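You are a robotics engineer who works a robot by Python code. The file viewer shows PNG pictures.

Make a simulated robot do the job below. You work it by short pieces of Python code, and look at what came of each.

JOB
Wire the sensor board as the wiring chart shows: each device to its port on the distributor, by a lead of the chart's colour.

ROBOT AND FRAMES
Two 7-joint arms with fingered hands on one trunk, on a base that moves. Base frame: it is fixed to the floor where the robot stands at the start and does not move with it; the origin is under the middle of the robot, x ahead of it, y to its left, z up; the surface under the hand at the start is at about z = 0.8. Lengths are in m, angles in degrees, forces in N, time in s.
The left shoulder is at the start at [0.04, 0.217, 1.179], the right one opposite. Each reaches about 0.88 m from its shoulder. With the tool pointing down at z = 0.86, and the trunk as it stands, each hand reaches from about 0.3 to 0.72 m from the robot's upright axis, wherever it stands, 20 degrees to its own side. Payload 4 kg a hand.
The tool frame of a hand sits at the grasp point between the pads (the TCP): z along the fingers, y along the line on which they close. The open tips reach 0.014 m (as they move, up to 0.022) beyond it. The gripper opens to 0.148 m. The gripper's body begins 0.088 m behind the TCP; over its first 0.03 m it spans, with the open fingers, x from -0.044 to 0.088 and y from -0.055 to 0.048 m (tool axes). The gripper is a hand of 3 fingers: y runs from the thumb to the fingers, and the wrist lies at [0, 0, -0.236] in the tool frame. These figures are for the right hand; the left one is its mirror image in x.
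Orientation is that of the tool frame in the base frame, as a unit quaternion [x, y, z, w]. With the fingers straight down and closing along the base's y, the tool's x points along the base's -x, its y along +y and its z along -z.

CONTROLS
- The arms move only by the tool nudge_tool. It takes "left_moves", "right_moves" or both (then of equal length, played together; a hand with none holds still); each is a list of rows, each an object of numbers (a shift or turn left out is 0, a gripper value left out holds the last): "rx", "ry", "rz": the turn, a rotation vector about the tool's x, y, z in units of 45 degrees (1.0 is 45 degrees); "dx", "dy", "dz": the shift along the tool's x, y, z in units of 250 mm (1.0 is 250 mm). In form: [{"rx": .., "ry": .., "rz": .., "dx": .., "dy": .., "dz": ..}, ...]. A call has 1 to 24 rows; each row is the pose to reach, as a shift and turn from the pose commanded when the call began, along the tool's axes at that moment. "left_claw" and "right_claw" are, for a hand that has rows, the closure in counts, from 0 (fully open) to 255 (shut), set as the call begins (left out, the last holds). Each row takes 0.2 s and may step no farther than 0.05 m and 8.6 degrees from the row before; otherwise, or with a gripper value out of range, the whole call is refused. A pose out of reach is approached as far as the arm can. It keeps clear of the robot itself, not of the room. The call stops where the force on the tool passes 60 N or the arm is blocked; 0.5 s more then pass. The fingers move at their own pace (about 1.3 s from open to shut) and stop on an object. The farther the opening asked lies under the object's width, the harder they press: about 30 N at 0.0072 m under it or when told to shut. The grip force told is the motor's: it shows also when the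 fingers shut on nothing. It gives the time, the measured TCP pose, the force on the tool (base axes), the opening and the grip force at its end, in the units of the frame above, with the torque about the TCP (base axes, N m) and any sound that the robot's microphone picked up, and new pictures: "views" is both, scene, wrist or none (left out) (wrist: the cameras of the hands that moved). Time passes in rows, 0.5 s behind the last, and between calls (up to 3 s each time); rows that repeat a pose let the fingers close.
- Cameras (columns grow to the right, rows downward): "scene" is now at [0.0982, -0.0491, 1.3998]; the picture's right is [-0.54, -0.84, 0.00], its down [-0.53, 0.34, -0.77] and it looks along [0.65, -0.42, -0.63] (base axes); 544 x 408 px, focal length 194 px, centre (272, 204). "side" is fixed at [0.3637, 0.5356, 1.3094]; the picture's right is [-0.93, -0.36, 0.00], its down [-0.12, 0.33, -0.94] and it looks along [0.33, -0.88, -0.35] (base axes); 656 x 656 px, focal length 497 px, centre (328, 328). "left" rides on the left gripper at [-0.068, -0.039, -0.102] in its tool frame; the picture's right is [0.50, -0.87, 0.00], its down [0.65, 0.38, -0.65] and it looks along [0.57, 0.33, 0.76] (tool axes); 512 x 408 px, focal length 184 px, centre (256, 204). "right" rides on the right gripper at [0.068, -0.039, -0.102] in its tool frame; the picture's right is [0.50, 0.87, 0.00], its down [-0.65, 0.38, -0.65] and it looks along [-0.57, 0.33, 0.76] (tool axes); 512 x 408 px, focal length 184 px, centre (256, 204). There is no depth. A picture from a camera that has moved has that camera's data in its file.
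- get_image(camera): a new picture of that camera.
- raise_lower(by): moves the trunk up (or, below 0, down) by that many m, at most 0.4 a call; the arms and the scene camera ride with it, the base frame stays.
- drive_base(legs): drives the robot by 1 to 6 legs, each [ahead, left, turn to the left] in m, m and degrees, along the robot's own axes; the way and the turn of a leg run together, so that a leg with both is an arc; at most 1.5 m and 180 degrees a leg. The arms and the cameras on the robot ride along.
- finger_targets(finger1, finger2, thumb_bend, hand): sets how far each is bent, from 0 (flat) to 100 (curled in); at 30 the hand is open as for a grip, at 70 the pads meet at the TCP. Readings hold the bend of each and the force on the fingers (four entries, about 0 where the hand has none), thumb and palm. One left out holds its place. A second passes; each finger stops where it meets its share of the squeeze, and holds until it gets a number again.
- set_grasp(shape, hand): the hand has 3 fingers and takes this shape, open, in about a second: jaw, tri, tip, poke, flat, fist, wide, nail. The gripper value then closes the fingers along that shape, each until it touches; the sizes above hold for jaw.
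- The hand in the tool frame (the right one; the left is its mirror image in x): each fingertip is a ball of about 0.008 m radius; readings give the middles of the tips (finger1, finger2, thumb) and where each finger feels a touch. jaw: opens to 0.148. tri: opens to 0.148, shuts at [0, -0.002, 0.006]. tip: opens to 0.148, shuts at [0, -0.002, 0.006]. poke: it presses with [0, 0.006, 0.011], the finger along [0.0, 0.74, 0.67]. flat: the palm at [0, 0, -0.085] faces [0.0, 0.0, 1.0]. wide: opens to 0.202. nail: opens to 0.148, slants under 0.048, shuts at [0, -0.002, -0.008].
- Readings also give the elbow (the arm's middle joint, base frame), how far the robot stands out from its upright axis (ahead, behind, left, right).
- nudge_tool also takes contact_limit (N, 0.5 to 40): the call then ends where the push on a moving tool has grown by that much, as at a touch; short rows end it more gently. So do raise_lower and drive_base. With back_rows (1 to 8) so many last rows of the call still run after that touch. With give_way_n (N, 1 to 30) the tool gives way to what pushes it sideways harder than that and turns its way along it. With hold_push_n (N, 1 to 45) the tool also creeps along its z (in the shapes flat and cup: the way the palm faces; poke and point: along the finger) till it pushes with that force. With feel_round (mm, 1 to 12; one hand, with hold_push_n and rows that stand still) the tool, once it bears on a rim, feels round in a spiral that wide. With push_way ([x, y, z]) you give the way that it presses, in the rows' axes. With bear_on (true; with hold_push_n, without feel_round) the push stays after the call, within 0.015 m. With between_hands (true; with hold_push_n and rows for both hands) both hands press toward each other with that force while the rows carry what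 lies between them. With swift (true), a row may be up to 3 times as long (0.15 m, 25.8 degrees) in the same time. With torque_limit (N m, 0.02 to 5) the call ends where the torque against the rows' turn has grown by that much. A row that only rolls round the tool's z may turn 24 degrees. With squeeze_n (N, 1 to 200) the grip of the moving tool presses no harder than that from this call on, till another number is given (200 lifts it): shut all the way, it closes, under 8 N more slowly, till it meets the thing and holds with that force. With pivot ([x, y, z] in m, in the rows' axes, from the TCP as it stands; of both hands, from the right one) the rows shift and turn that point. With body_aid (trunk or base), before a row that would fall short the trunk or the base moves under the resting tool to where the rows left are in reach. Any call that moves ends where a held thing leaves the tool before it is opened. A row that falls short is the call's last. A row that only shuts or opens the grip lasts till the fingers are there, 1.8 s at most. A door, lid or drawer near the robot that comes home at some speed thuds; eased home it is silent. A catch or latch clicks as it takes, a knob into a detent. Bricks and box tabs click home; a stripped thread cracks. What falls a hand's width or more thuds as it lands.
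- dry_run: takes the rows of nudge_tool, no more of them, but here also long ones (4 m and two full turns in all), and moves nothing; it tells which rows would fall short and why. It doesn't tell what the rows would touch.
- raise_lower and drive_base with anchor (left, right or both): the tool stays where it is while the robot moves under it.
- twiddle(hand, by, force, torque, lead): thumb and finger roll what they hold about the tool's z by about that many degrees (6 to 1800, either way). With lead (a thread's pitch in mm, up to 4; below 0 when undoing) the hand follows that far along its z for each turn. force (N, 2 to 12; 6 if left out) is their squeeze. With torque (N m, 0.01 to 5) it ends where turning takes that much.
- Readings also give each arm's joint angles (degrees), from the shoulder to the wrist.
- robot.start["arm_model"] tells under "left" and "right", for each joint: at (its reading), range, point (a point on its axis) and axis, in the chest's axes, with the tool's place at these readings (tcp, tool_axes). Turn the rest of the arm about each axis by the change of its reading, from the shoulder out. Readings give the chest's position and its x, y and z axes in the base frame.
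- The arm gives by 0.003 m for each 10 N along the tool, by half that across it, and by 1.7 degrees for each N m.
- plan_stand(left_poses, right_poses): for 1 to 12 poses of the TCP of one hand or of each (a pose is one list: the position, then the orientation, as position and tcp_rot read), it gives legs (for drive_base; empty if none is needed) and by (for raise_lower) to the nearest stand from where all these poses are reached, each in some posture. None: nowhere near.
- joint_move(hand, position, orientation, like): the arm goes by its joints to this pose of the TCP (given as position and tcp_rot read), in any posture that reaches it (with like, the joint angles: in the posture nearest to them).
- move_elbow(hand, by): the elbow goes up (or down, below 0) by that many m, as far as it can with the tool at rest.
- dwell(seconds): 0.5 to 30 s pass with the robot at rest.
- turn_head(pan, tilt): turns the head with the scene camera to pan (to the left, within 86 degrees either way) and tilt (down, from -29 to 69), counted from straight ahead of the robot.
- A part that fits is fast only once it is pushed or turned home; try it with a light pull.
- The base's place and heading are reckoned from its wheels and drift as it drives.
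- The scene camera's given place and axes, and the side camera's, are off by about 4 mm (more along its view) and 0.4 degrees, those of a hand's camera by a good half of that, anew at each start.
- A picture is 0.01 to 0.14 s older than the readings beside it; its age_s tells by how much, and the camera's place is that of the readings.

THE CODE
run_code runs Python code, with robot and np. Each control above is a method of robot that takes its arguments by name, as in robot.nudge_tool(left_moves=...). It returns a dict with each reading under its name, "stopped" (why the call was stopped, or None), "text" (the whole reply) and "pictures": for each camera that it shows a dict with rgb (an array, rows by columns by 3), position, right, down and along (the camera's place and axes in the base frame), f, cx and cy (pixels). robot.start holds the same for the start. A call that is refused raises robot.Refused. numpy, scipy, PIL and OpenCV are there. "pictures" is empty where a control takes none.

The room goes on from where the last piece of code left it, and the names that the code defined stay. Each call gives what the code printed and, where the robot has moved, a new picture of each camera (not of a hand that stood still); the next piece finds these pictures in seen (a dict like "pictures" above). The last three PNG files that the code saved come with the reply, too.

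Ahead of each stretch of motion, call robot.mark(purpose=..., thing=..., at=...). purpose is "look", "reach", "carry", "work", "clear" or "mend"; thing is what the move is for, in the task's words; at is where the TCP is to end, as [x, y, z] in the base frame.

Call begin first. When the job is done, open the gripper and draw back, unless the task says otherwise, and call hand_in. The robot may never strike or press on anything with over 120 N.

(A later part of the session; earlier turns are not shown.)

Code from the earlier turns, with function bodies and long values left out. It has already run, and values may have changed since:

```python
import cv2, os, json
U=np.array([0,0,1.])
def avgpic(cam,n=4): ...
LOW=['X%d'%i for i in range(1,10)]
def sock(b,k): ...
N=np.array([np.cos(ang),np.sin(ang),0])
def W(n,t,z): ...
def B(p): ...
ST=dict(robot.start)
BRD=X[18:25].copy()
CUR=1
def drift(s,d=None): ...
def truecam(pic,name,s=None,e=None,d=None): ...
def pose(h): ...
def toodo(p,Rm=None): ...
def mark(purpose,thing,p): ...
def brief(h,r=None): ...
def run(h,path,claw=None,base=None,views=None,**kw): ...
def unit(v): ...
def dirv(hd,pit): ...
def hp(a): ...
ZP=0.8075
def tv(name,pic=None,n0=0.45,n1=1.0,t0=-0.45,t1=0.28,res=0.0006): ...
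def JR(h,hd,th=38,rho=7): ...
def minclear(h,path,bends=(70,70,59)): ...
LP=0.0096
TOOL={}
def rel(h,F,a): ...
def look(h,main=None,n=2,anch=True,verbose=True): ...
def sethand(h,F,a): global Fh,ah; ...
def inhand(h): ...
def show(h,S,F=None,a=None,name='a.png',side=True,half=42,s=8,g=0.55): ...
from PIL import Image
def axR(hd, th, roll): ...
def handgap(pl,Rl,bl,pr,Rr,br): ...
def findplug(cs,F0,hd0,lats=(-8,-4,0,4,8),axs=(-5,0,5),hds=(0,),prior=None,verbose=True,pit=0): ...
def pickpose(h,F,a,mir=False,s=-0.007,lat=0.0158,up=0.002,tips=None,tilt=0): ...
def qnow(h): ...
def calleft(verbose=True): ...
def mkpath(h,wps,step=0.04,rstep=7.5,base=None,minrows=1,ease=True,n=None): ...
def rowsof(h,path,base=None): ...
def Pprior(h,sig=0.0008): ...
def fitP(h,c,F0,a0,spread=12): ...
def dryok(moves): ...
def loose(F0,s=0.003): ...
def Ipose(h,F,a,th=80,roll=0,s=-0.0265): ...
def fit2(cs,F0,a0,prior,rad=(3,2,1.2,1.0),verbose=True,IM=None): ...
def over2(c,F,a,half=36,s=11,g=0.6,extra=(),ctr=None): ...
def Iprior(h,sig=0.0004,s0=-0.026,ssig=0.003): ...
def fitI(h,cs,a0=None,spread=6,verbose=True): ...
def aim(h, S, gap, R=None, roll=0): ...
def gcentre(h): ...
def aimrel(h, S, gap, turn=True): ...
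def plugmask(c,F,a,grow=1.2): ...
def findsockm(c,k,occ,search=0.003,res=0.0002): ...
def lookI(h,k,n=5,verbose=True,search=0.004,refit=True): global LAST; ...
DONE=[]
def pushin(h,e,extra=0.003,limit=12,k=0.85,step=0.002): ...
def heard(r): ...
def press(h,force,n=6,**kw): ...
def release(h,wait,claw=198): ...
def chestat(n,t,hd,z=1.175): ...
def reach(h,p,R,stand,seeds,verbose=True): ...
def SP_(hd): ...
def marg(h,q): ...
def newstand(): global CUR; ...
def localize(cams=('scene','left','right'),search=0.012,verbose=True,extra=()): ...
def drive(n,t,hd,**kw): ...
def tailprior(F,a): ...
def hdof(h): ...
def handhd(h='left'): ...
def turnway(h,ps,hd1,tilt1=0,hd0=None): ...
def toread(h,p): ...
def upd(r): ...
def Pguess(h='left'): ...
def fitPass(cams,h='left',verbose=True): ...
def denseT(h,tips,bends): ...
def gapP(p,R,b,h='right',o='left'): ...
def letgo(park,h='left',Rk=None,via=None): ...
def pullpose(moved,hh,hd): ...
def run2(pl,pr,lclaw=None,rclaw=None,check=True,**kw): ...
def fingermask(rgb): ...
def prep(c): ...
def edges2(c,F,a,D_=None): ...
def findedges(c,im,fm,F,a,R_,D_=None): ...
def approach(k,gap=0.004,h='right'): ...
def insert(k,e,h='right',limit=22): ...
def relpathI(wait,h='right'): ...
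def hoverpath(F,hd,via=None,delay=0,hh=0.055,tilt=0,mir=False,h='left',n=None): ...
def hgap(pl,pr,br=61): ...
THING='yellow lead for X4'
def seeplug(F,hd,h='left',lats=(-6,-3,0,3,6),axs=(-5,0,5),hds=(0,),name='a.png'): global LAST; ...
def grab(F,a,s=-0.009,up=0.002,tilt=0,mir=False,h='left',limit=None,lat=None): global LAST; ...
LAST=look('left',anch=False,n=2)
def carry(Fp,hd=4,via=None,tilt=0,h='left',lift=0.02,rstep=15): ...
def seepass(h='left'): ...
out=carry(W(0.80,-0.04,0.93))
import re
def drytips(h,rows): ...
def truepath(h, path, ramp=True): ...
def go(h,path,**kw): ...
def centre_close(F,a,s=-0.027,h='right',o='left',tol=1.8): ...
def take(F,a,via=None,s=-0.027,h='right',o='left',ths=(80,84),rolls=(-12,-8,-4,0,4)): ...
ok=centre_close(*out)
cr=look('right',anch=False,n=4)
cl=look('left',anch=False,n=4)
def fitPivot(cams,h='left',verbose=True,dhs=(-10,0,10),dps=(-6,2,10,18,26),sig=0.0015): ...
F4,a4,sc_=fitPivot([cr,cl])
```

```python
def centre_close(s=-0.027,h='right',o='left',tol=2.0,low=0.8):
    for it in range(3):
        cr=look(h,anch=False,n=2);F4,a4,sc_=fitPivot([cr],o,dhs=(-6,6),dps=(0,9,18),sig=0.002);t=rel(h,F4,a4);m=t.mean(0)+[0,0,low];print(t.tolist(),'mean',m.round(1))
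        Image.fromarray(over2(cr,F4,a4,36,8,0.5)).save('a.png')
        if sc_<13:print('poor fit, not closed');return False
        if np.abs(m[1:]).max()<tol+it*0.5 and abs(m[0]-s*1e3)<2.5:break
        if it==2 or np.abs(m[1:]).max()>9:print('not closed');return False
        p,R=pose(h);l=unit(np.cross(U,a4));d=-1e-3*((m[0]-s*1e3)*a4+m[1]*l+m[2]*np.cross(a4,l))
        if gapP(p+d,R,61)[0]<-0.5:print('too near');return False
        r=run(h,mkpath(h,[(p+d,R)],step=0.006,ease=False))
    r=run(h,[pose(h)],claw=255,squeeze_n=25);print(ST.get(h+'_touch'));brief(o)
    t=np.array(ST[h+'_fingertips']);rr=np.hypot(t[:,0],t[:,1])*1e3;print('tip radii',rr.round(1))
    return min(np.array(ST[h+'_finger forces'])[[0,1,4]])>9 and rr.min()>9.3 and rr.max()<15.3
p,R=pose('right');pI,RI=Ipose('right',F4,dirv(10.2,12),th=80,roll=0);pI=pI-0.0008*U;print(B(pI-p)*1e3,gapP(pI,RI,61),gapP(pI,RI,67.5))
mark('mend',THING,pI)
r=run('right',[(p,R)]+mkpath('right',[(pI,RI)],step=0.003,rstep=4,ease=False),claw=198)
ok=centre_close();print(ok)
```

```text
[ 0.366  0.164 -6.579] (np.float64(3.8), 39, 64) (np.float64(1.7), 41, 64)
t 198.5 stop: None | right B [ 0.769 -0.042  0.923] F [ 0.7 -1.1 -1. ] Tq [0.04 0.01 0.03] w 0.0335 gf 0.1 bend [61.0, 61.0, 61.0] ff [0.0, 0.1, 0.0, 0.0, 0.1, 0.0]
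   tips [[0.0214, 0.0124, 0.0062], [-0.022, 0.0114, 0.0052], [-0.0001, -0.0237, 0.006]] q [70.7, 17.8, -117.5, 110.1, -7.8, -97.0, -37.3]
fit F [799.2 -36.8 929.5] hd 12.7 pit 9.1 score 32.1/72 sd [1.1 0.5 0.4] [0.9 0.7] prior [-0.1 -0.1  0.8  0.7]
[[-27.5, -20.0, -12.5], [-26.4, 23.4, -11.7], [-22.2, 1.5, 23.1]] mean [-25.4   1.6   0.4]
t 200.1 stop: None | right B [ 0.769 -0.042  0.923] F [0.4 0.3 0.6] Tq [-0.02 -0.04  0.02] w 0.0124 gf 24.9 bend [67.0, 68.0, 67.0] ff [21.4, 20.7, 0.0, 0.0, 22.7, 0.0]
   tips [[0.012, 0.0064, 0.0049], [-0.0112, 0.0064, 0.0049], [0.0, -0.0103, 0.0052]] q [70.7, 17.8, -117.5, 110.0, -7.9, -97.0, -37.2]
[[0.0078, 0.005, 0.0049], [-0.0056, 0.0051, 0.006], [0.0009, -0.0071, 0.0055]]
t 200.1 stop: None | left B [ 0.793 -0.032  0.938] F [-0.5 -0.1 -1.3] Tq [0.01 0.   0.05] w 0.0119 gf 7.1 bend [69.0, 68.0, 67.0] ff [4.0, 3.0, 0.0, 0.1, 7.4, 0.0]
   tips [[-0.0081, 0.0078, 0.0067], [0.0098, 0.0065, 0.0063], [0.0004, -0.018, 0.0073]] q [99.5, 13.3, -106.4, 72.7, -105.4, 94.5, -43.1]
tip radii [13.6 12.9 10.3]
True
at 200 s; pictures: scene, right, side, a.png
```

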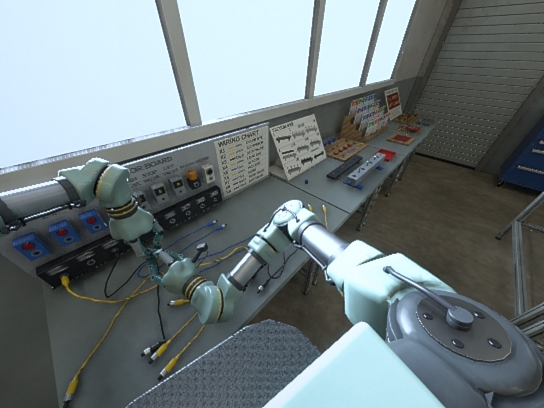

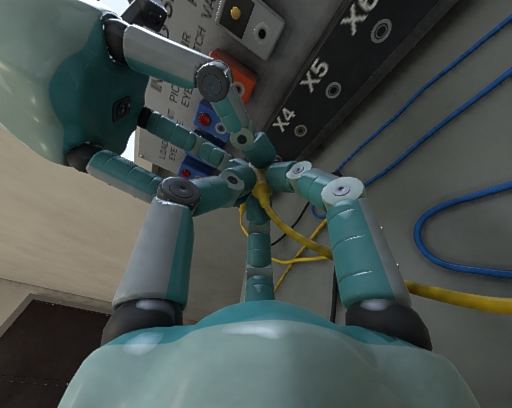

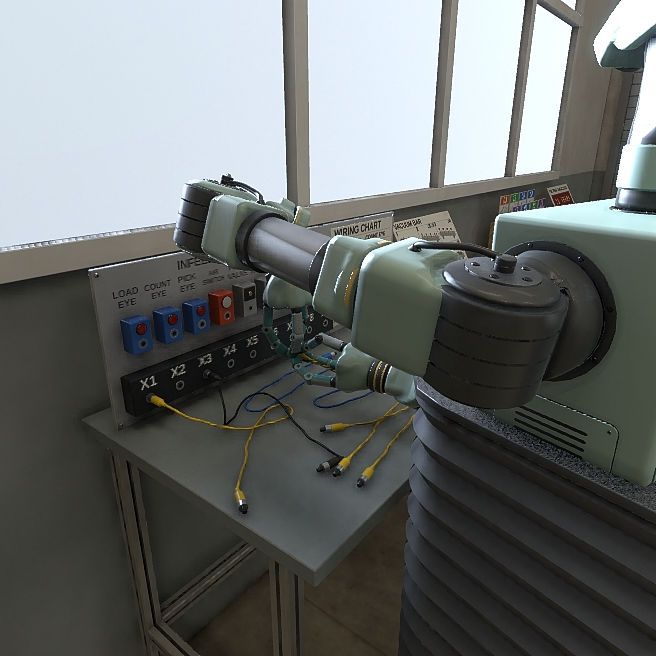

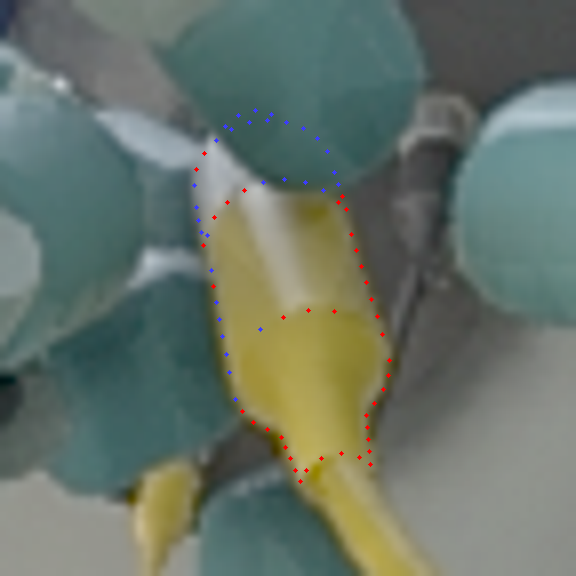

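```python
def tosocket(k,park,parkhd=None,gap=0.025,via=None,delay=None):
    h='right';o='left';S=sock(BRD,k);p0,R0=pose(o);mark('clear',THING,park)
    upd(robot.finger_targets(finger1=69.8,finger2=69.8,thumb_bend=57.5,hand=o))
    y=R0[:,1];f=-R0[:,0];z=-R0[:,2]
    w=[(p0+0.003*y+0.004*f+0.004*z,R0,0.006),(p0+0.004*y+0.008*f+0.03*z,R0,0.02)]
    r=run(o,mkpath(o,w,ease=False))
    if r['stopped'] and 'left the tool' not in r['stopped']:return None
    look(h,anch=False,n=2);c=look(h,anch=False,n=3);F,a=fitI(h,c);sethand(h,F,a)
    Image.fromarray(over2(c,F,a,30,9,0.5)).save('c.png')
    Rk=R0 if parkhd is None else JR(o,parkhd,0,0)
    pl=mkpath(o,(w[1:] if (pose(o)[0]-p0)@z<0.02 else [])+[(p0+0.075*z+0.005*f,R0),(park,Rk)],step=0.045)
    tg=aim(h,S,gap);up_=0.014 if k in LOW else 0.0
    pr0=truepath(h,mkpath(h,(via or [])+[(tg[0]-0.035*N+up_*U,tg[1]),tg+(0.025,)],step=0.04))
    if pr0 is None:return None
    for delay in range(2,12):
        pr=[pose(h)]*delay+pr0;n=max(len(pl),len(pr))
        g=min(handgap(*pl[min(i,len(pl)-1)],(69.8,69.8,57),*pr[min(max(i+1,0),len(pr)-1)],(67,67,67))[0] for i in range(delay-1,n))
        if g>0.010:break
    else:print('no gap',g);return None
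    print('delay',delay,'gap',round(g*1e3),minclear(h,pr0,(68,68,68)))
    mark('carry',THING.replace(' for ',' to '),aim(h,S,-LP)[0]);r=run2(pl,pr)
    if r is None or r['stopped']:return None
    e=lookI(h,k,search=0.005);F,a=inhand(h);Image.fromarray(over2(LAST,F,a,38,9,0.45,extra=[S],ctr=F-0.008*a)).save('b.png');return e
e=tosocket('X4',W(0.765,0.06,1.08))
```

```text
t 203.3 stop: None | left B [ 0.8  -0.03  0.97] F [-0.5  0.   0.1] Tq [-0.02 -0.05  0.  ] w 0.0197 gf 0.1 bend [69.0, 69.0, 57.0] ff [0.0, 0.1, 0.0, 0.1, 0.0, 0.0]
   tips [[-0.0107, 0.0004, 0.0072], [0.0091, 0.0052, 0.0061], [0.0003, -0.0319, 0.006]] q [102.5, 13.3, -106.4, 70.7, -103.8, 97.4, -46.8]
fit F [799.9 -36.8 928.1] hd 11.8 pit 9.4 score 27.5/72 sd [0.6 0.3 0.3] [0.5 0.5] prior [-1.6 -1.6 -0.1]
  in tool: F [ 0.1 -2.3 31.8] a [-0.029 -0.131  0.991] tip [-0.2 -3.6 41.3]
cmd corr [ 0.9  0.9 -0.1]
delay 2 gap 55 {'dist': 49.1, 'dev': 86.2, 'plate': 85.1, 'table': 32.9}
t 205.8 stop: None | left B [0.767 0.061 1.079] F [-0.   0.7  0.6] Tq [-0.02  0.   -0.01] w 0.0197 gf 0.1 bend [69.0, 69.0, 57.0] ff [0.0, 0.0, 0.0, 0.0, 0.0, 0.0]
   tips [[-0.0107, 0.0004, 0.0072], [0.0091, 0.0052, 0.0061], [0.0003, -0.0319, 0.006]] q [116.7, 27.1, -106.1, 86.7, -100.4, 106.6, -49.5]
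t 205.8 stop: None | right B [ 0.892 -0.02   0.862] F [-0.3  0.3  0.1] Tq [ 0.02  0.01 -0.01] w 0.013 gf 25.1 bend [68.0, 68.0, 67.0] ff [22.1, 21.4, 0.1, 0.0, 21.3, 0.1]
   tips [[0.0121, 0.0064, 0.0053], [-0.0112, 0.0064, 0.0049], [0.0, -0.0103, 0.0052]] q [70.2, 0.6, -114.4, 74.7, 5.7, -81.4, -39.8]
fit F [923.9 -23.  860.9] hd -0.5 pit -0.0 score 28.6/72 sd [0.6 0.2 0.3] [0.5 0.5] prior [-1.9 -2.  -0.1]
  in tool: F [ 0.4 -2.2 31.8] a [-0.021 -0.133  0.991] tip [ 0.2 -3.5 41.3]
anchor X4(0.94 0.6 -1.6) X5(0.98 0.4 -1.6) PICK(0.94 1.0 -0.8) AIR(0.96 0.4 -0.8) shift [ 1.  -0.2  1.2]
tip-socket [-24.3   0.    1.2] hd,pit [-0.5 -0. ]
at 206 s; pictures: scene, right, left, side, c.png, b.png
```

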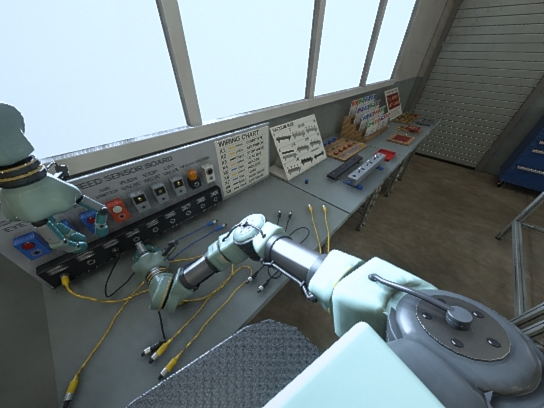

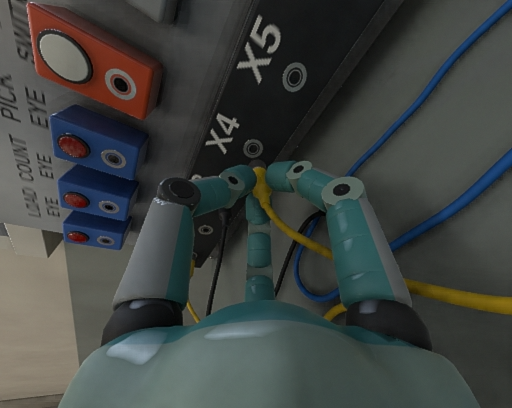

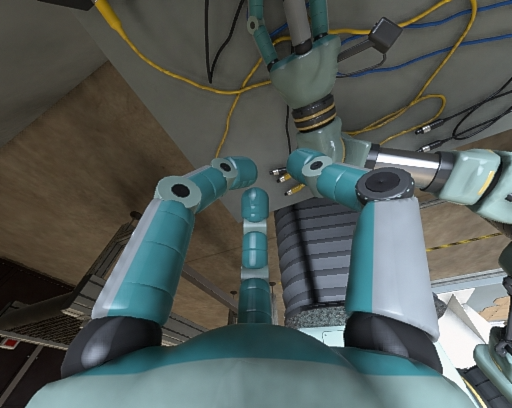

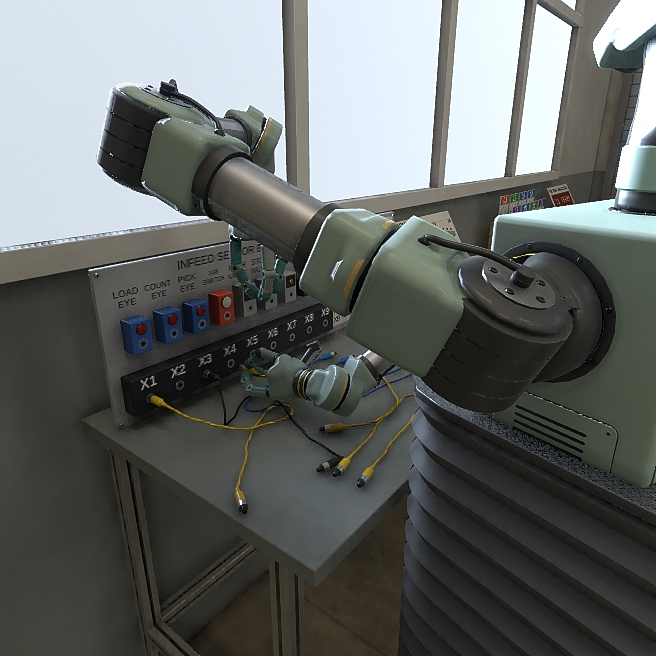

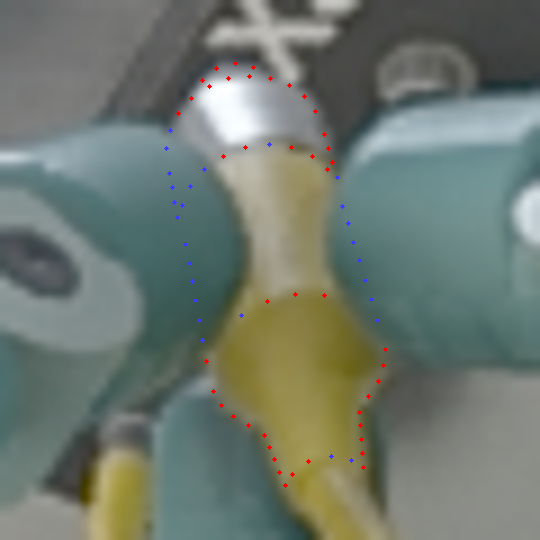

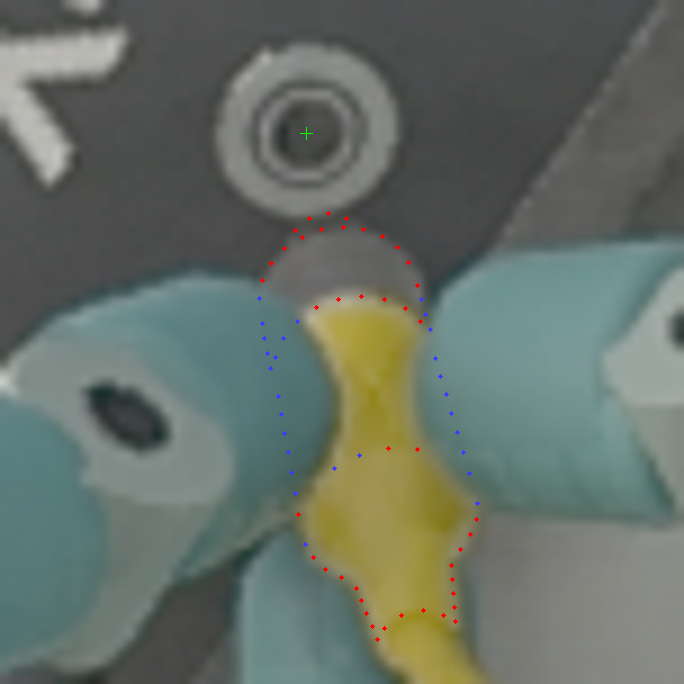

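```python
def plugin(k):
    e=approach(k)
    if np.hypot(e[1],e[2])<2.5 and -7<e[0]<-1.5:
        ok,e2=insert(k,e)
        if ok:DONE.append(k)
        return ok
    print('not pushed');return False
ok=plugin('X4');print(ok)
```

```text
t 207.0 stop: None | right B [ 0.913 -0.022  0.861] F [-0.8 -0.1  0.4] Tq [-0.   -0.02  0.02] w 0.013 gf 25.7 bend [68.0, 68.0, 67.0] ff [22.2, 21.4, 0.0, 0.0, 21.3, 0.0]
   tips [[0.0121, 0.0064, 0.0053], [-0.0112, 0.0064, 0.0049], [0.0, -0.0103, 0.0052]] q [70.8, -1.2, -115.4, 68.7, 4.1, -75.6, -39.8]
anchor X2(0.92 2.8 -1.2) X4(0.91 1.6 -1.2) X5(0.98 1.2 -1.6) COUNT(0.94 3.0 0.2) PICK(0.90 2.2 -0.2) AIR(0.96 1.4 -0.4) shift [ 1.2 -1.1  0.7]
tip-socket [-4.1 -0.7 -1.2] hd,pit [-0. -0.]
t 209.4 stop: None | right B [ 0.93  -0.022  0.862] F [-19.7  -1.8   3.9] Tq [-0.03 -0.02 -0.04] w 0.0136 gf 24.8 bend [68.0, 69.0, 67.0] ff [27.0, 24.6, 0.1, 0.1, 27.6, 0.1]
   tips [[0.012, 0.0063, 0.005], [-0.0103, 0.0061, 0.004], [-0.0002, -0.0116, 0.0038]] q [70.9, -3.5, -116.2, 62.3, 3.1, -70.2, -40.1]
['heard: snap']
anchor X2(0.92 1.6 0.4) X4(0.88 1.2 0.8) X5(0.98 1.0 0.2) COUNT(0.91 2.0 1.2) PICK(0.90 1.6 0.8) AIR(0.95 1.2 0.8) shift [ 0.2 -1.1 -0.8]
tip-socket [11.2  0.2 -0.3] hd,pit [ 0.1 -0.1]
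True
at 209 s; pictures: scene, right, side, a.png, b.png
```

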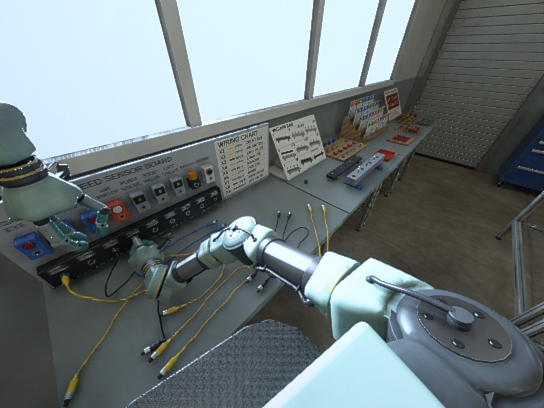

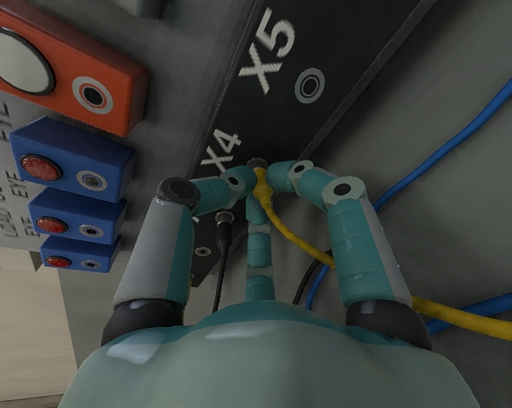

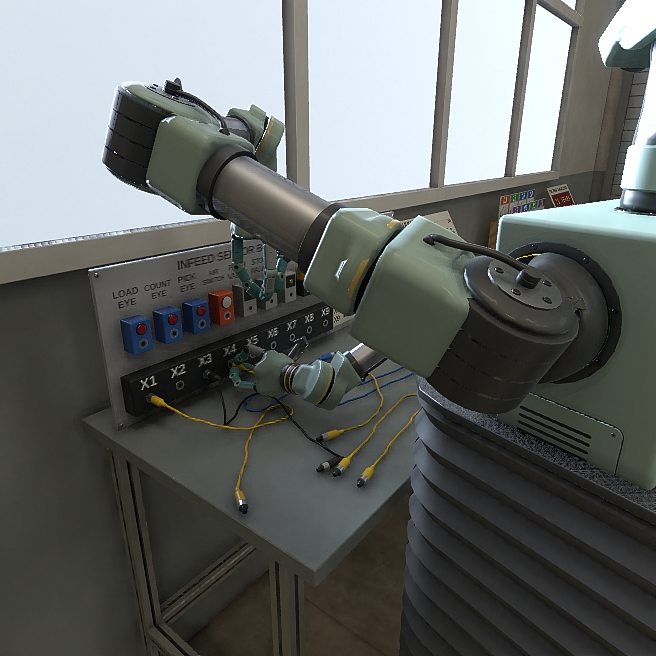

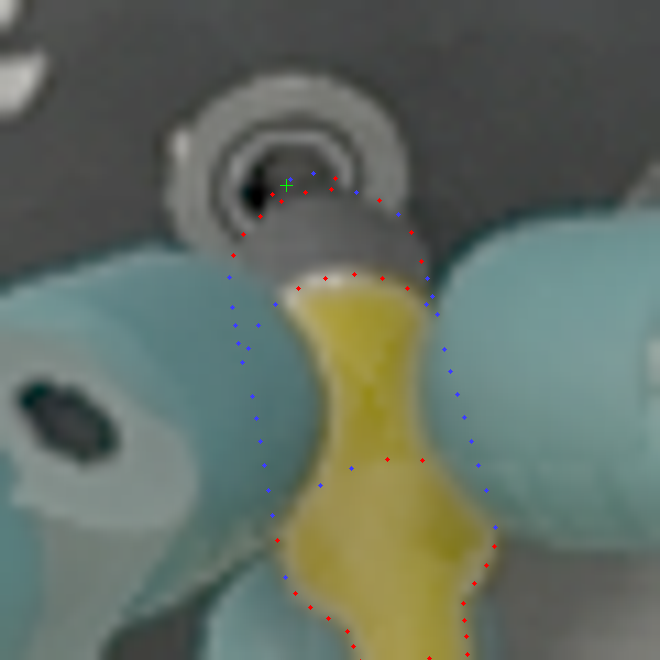

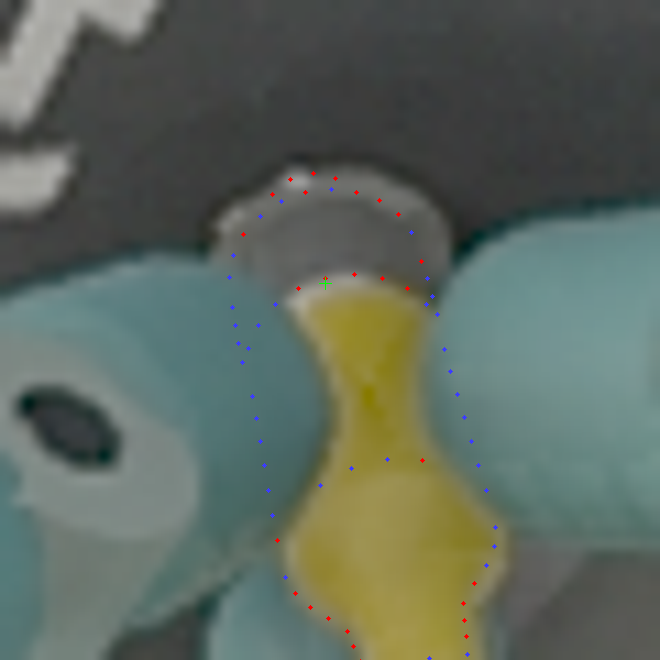

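```python
def freeI(wait,via=None):
    p,R=pose('right');mark('clear',THING,wait[0])
    path=[(p-0.007*N,R)]+mkpath('right',[(p-0.034*N+0.002*U,R,0.012),(p-0.08*N+0.035*U,R,0.03)]+(via or [])+[wait],step=0.046,base=(p-0.007*N,R))
    g=hgap([pose('left')],path)
    if g<12:print('hand gap',g,'NOT RUN');return None
    r=go('right',path,claw=198)
    if r:print('hand gap',g,heard(r))
    return r
r=freeI((W(0.73,-0.28,0.99),axR(5,80,0)))
if r:
    THING='yellow lead for X2';mark('reach',THING,W(0.535,0.066,0.818))
    r=drive(0.213,0.145,-3);pics=localize();print(B(pose('left')[0]),B(pose('right')[0]))
    Image.fromarray(tv('scene',pics['scene'],t0=-0.4,res=0.0007)).save('a.png')
```

```text
cmd corr [-6.3  0.1  1.3]
t 214.0 stop: None | right B [ 0.731 -0.28   0.993] F [-0.7 -0.1 -0.1] Tq [ 0.    0.   -0.01] w 0.0328 gf 0.1 bend [61.0, 61.0, 61.0] ff [0.0, 0.0, 0.0, 0.0, 0.0, 0.1]
   tips [[0.0203, 0.0119, 0.006], [-0.0214, 0.012, 0.0056], [0.0001, -0.0237, 0.0063]] q [92.4, 55.6, -123.0, 127.5, -6.1, -65.5, -48.5]
hand gap 98 []
stop None chest [0.214 0.14  1.17 ] hd -3.1 []
drift [-3.4  2.  -5.9] change [ 1.1 -0.3 -0.4] sd [1.3 1.8 2.7] rms 0.54
s:X2(0.95 -0.2 -0.4) s:X5(0.91 0.8 0.2) s:X8(0.84 0.0 0.6) s:LOAD(0.97 0.0 0.0) s:COUNT(0.88 -0.2 -0.2) s:PICK(0.95 -0.2 -0.2) s:AIR(0.96 -0.2 -0.6) s:PUSH(0.98 -0.8 -1.0) s:STOP(0.98 -1.0 -1.0) s:LIFT(0.94 -1.4 -0.8) s:BEACON(0.83 -0.8 0.4) s:HORN(0.92 -1.8 -1.4) r:X2(0.95 0.6 1.0) r:X5(0.98 0.2 0.4) r:X6(0.97 0.2 0.4) r:X7(0.90 0.0 0.4) r:AIR(0.93 0.4 0.8) r:PUSH(0.97 0.2 0.8)
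[0.749 0.253 1.08 ] [ 0.778 -0.085  0.992]
at 216 s; pictures: scene, right, left, side, a.png
```

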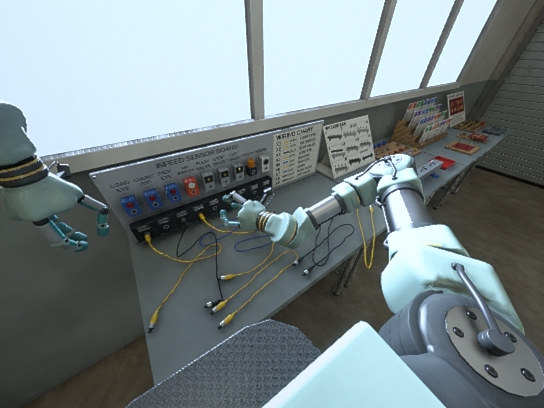

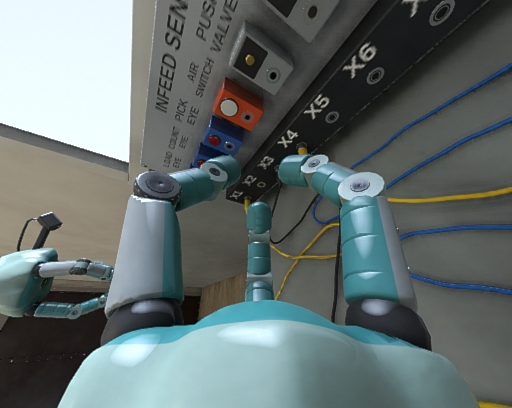

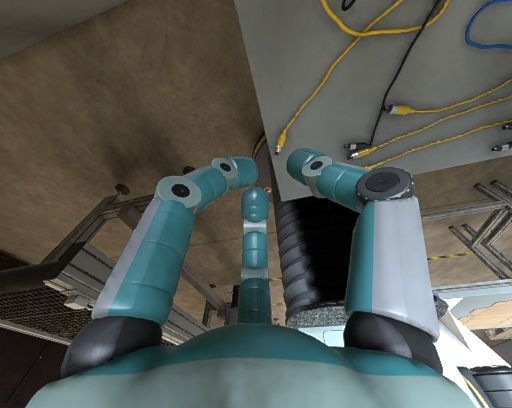

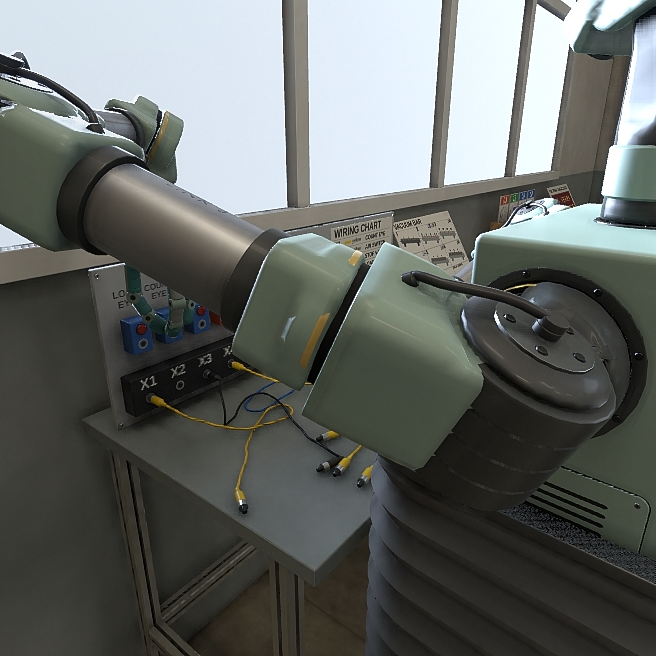

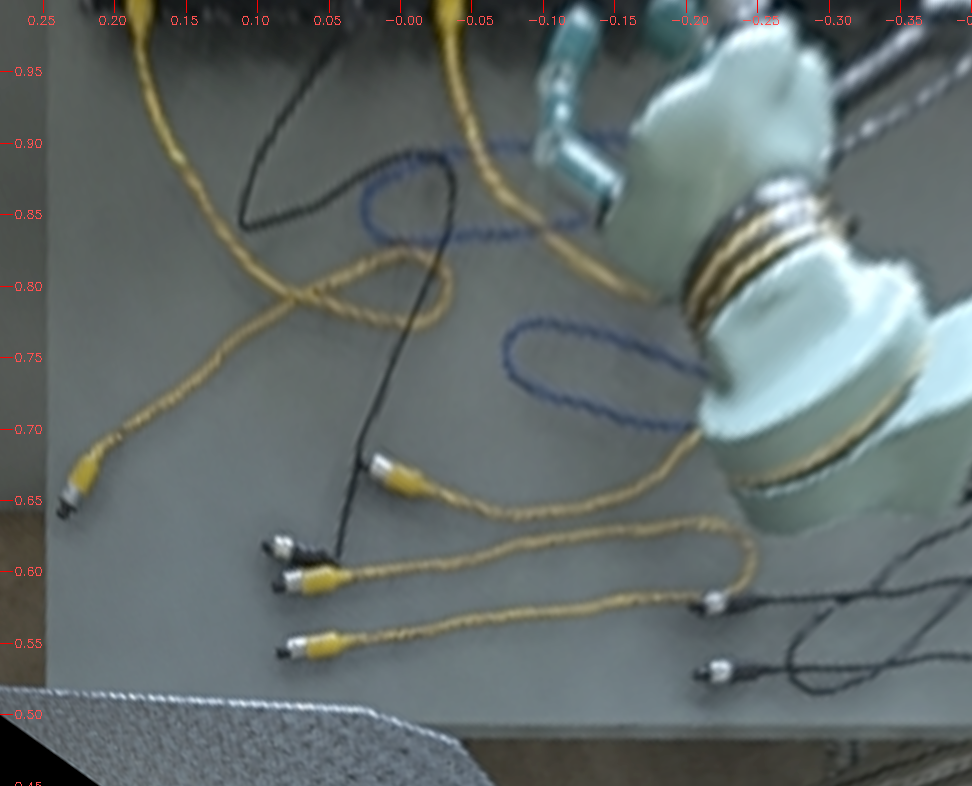

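```python
def grab(F,a,s=-0.0095,up=0.0042,tilt=0,mir=False,h='left',limit=None,lat=None):
    global LAST
    t=np.array(ST[h+'_fingertips']);span=t[:2,1].mean()-t[2,1];lat=lat or min(0.0175,span/2)+0.5*abs(t[0,1]-t[1,1])*0.5
    pg,Rg=pickpose(h,F,a,mir=mir,s=s,lat=lat,up=up,tilt=tilt);pg=toread(h,pg);mark('reach',THING,pg)
    path=mkpath(h,[(pg+0.012*U+0.001*Rg[:,1],Rg),(pg,Rg,0.008)],step=0.02);p2=truepath(h,path)
    if p2 is None:return False
    path=[(np.r_[p[:2]*0.5+q[:2]*0.5,p[2]*0.3+q[2]*0.7],R) for (p,R),(q,_) in zip(path,p2)]
    r=run(h,path,squeeze_n=9,**({'contact_limit':limit} if limit else {}))
    if r['stopped'] or np.linalg.norm(ST[h+'_force'])>3.5:print('not closed');return False
    upd(robot.finger_targets(finger1=69.8,finger2=69.8,thumb_bend=68,hand=h));brief(h);print(ST.get(h+'_touch'))
    LAST=look(h,anch=False,n=1);show(h,None,side=False,half=45,s=6,name='b.png')
    ff=ST[h+'_finger forces'];return ff[0]+ff[1]>3.5 and ff[4]>4 and min(ff[:2])>0.5
def hover(F,hd,**kw):
    pl,pg,sw=hoverpath(F,hd,**kw);g=hgap(pl,[pose('right')]);print('rows',len(pl),'hand gap',g,minclear('left',pl))
    if g<15:print('too near');return None
    mark('reach',THING,pg);return go('left',pl,**({'swift':True} if sw else {}))
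THING='yellow lead for COUNT EYE'
cs=truecam(avgpic('side',3),'side');cc=truecam(pics['scene'],'scene')
FY,aY=findplug([cs,cc],W(0.646,0.231,ZP),150,lats=(-6,0,6),axs=(-6,0,6))
r=hover(FY,hp(aY)[0])
if r:F1,a1=seeplug(FY,hp(aY)[0],lats=(-3,0,3),axs=(-3,0,3))
```

```text
fit F [0.646 0.233 0.809] hd 149.5 pit -0.7 k 0.87 score 76.6/98 sd [0.4 0.4 0.4] [0.5 0.8] prior [ 2.4 -0.6 -0.6]
rows 9 hand gap 211 {'dist': 239.9, 'dev': 187.2, 'plate': 168.3, 'table': 68.1}
cmd corr [ 0.5 -2.3 -0. ]
t 218.9 stop: None | left B [0.648 0.211 0.873] F [-0.1  0.5  0.7] Tq [ 0.02  0.02 -0.02] w 0.0196 gf 0.0 bend [69.0, 69.0, 57.0] ff [0.1, 0.0, 0.0, 0.0, 0.1, 0.1]
   tips [[-0.0107, 0.0004, 0.0072], [0.0091, 0.0052, 0.0061], [0.0003, -0.0319, 0.006]] q [84.7, 29.0, -94.4, 113.2, -129.7, 103.0, 115.1]
fit F [646.1 232.4 807.7] hd 150.3 pit -0.1 score 51.7/68 sd [0.2 0.3 0.7] [0.3 0.9] prior [ 0.2 -0.1]
at 219 s; pictures: scene, left, side, a.png
```

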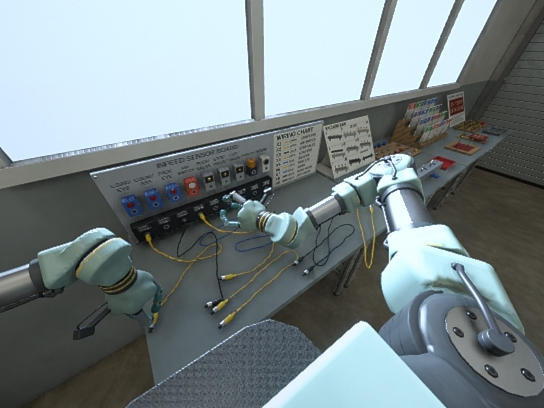

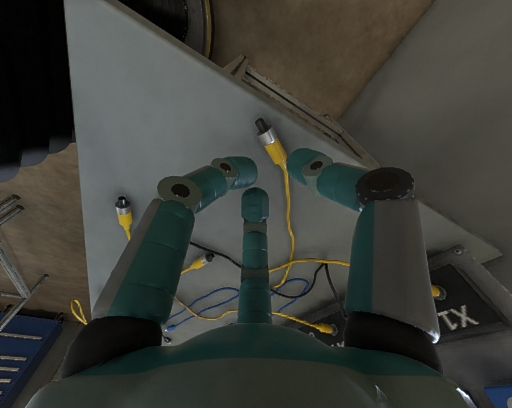

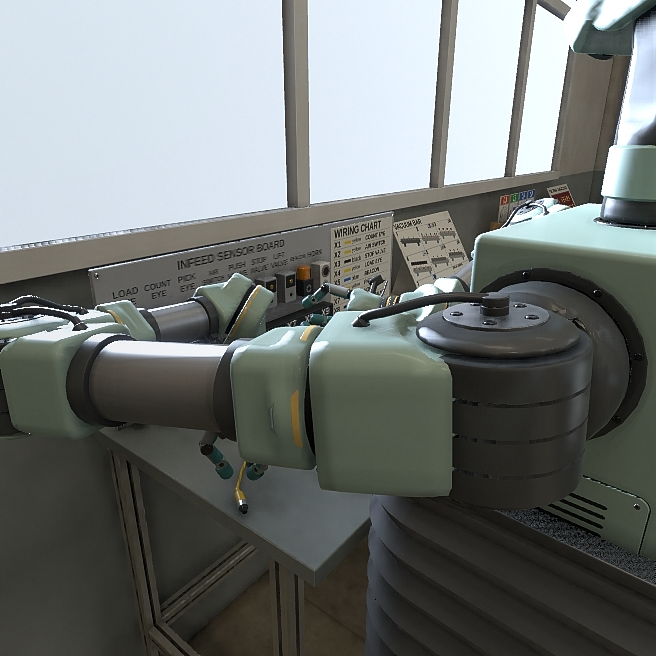

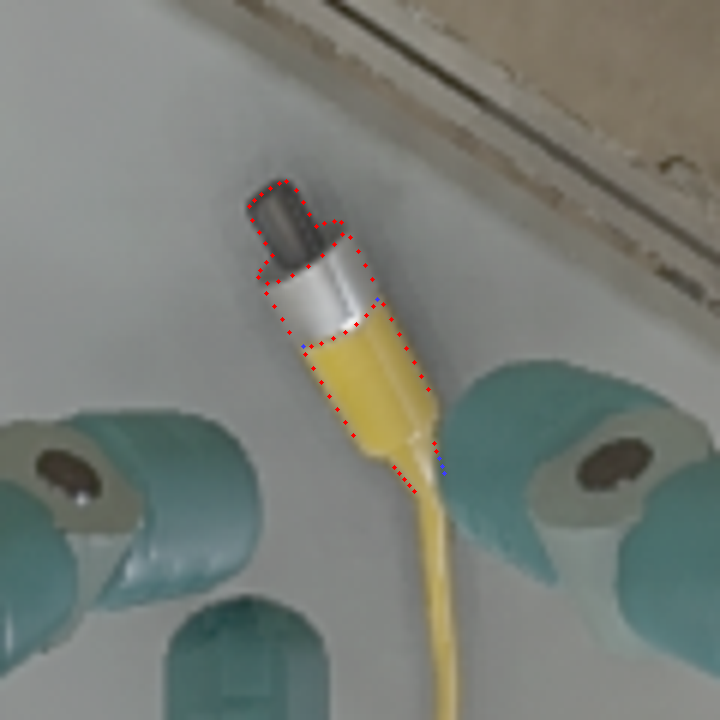

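```python
def take(F,a,via=None,s=-0.027,h='right',o='left',ths=(80,84),rolls=(-12,-8,-4,0,4)):
    hd,pit=hp(a);a=dirv(hd,pit+1.5);F=F+0.0085*np.radians(1.5)*U
    best=max(((min(gapP(*Ipose(h,F,a,th,ro,s),67.5)[0],gapP(*Ipose(h,F,a,th,ro,s),61)[0]-2,1.5)-0.03*abs(ro)-0.03*(th-80),th,ro) for th in ths for ro in rolls))
    pI,RI=Ipose(h,F,a,best[1],best[2],s);pI=pI-0.0008*U;p0,R0=pose(h)
    pre=pI-0.06*a+0.016*U;wps=[]
    if via is not None:wps+=via
    elif np.linalg.norm(p0-pre)>0.12:
        u=unit((p0-pre)*[1,1,0]);wps.append((pre-0.012*a+0.06*u+0.018*U,RI))
    wps+=[(pre,RI,0.04),(pI-0.022*a+0.003*U,RI,0.025),(pI,RI,0.012)]
    path=mkpath(h,wps,step=0.045)
    g=min(gapP(p,R,61)[0] for p,R in path);print('th,roll',best[1:],'rows',len(path),'gap',g,gapP(pI,RI,67.5))
    if g<0.5:print('too near');return False
    mark('reach',THING,pI);r=go(h,path,claw=198,squeeze_n=25)
    if r is None or r['stopped']:return False
    return centre_close(s,h,o)
def passon(Fp,**kw):
    global out
    out=carry(Fp,**kw)
    if out and abs(hp(out[1])[1])<18 and abs(hp(out[1])[0]-8)<18:return take(*out)
    print('not taken');return False
ok=grab(F1,a1);print('grab',ok)
if ok:ok=passon(W(0.79,0.095,0.965));print('take',ok)
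```

```text
cmd corr [-0.  -2.9 -0.5]
t 220.3 stop: None | left B [0.647 0.214 0.818] F [-0.2 -0.2 -0.3] Tq [ 0.    0.02 -0.03] w 0.0196 gf 0.0 bend [69.0, 69.0, 57.0] ff [0.1, 0.0, 0.1, 0.1, 0.1, 0.0]
   tips [[-0.0107, 0.0004, 0.0072], [0.0091, 0.0052, 0.0061], [0.0003, -0.0319, 0.006]] q [78.8, 28.1, -96.7, 110.1, -133.9, 99.2, 116.4]
t 221.6 stop: None | left B [0.647 0.214 0.818] F [0.1 0.6 1. ] Tq [0.01 0.   0.  ] w 0.0127 gf 4.7 bend [68.0, 68.0, 66.0] ff [2.7, 1.9, 0.0, 0.1, 5.2, 0.0]
   tips [[-0.0096, 0.0068, 0.007], [0.008, 0.0075, 0.006], [-0.0001, -0.0186, 0.0074]] q [78.9, 28.1, -96.7, 110.2, -133.9, 99.3, 116.4]
[[-0.009, 0.0004, 0.0091], [0.0092, 0.0016, 0.01], [-0.0002, -0.0134, 0.009]]
grab True
rows 13 hand gap 90 {'dist': 163.9, 'dev': 93.9, 'plate': 118.4, 'table': 15.7}
cmd corr [-0.4 -1.3 -1.3]
t 225.0 stop: None | left B [0.782 0.099 0.973] F [-0.5  0.3  0.1] Tq [ 0.   -0.04  0.02] w 0.0115 gf 9.2 bend [68.0, 68.0, 66.0] ff [4.7, 3.5, 0.0, 0.1, 8.5, 0.0]
   tips [[-0.0096, 0.0068, 0.007], [0.0093, 0.0072, 0.006], [-0.0004, -0.0179, 0.0072]] q [103.2, 3.6, -106.8, 65.5, -100.8, 96.9, -53.4]
[[-0.0088, 0.0023, 0.0099], [0.0091, 0.0012, 0.0077], [-0.0002, -0.0123, 0.0081]] []
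fit F [793.1  95.7 962.4] hd 4.1 pit 1.6 score 31.3/68 sd [0.5 0.4 1. ] [0.4 1.2] prior [-0.2 -0.7  1.2 -1. ]
[[-1.2, 12.0, 2.9], [-20.1, 12.3, 4.3], [-10.3, -12.7, 3.0]]
th,roll (84, 0) rows 9 gap 1.6 (np.float64(-2.6), 41, 64)
cmd corr [ 0.5 -0.2  0.4]
t 227.4 stop: None | right B [0.761 0.094 0.961] F [-0.2  1.4  0.2] Tq [ 0.    0.   -0.02] w 0.0328 gf 0.0 bend [61.0, 61.0, 61.0] ff [0.0, 0.0, 0.1, 0.0, 0.0, 0.0]
   tips [[0.0203, 0.0119, 0.006], [-0.0214, 0.012, 0.0056], [0.0001, -0.0237, 0.0063]] q [66.9, 21.1, -104.2, 121.4, 14.4, -120.1, -41.9]
fit F [793.3  94.1 963.6] hd 1.0 pit -0.2 score 26.8/72 sd [1.2 0.7 0.5] [1.3 0.7] prior [-0.1 -0.3  0.5 -1.4]
[[-26.1, -18.8, -14.5], [-28.8, 22.8, -14.7], [-25.1, 1.6, 21.0]] mean [-26.7   1.9  -1.9]
t 229.3 stop: None | right B [0.761 0.094 0.961] F [ 1.4 -0.3 -0.7] Tq [ 0.05  0.06 -0.03] w 0.0129 gf 17.2 bend [68.0, 69.0, 66.0] ff [14.1, 15.1, 0.0, 0.0, 15.8, 0.0]
   tips [[0.0096, 0.0072, 0.0051], [-0.0087, 0.0064, 0.005], [0.0004, -0.0151, 0.0051]] q [66.9, 21.1, -104.2, 121.3, 14.4, -120.1, -41.9]
[[0.0067, 0.003, 0.0044], [-0.0054, 0.0015, 0.005], [0.0012, -0.0103, 0.0056]]
t 229.3 stop: None | left B [0.782 0.099 0.973] F [ 0.3 -0.6  0.6] Tq [-0.07 -0.    0.01] w 0.012 gf 7.1 bend [68.0, 68.0, 67.0] ff [3.2, 4.6, 0.0, 0.1, 7.0, 0.0]
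   tips [[-0.0096, 0.0068, 0.007], [0.0093, 0.0072, 0.006], [0.0003, -0.0171, 0.0074]] q [103.4, 3.4, -106.9, 65.3, -100.8, 97.1, -53.6]
tip radii [12.  10.8 15.1]
take True
at 229 s; pictures: scene, right, left, side, b.png, c.png, a.png
```

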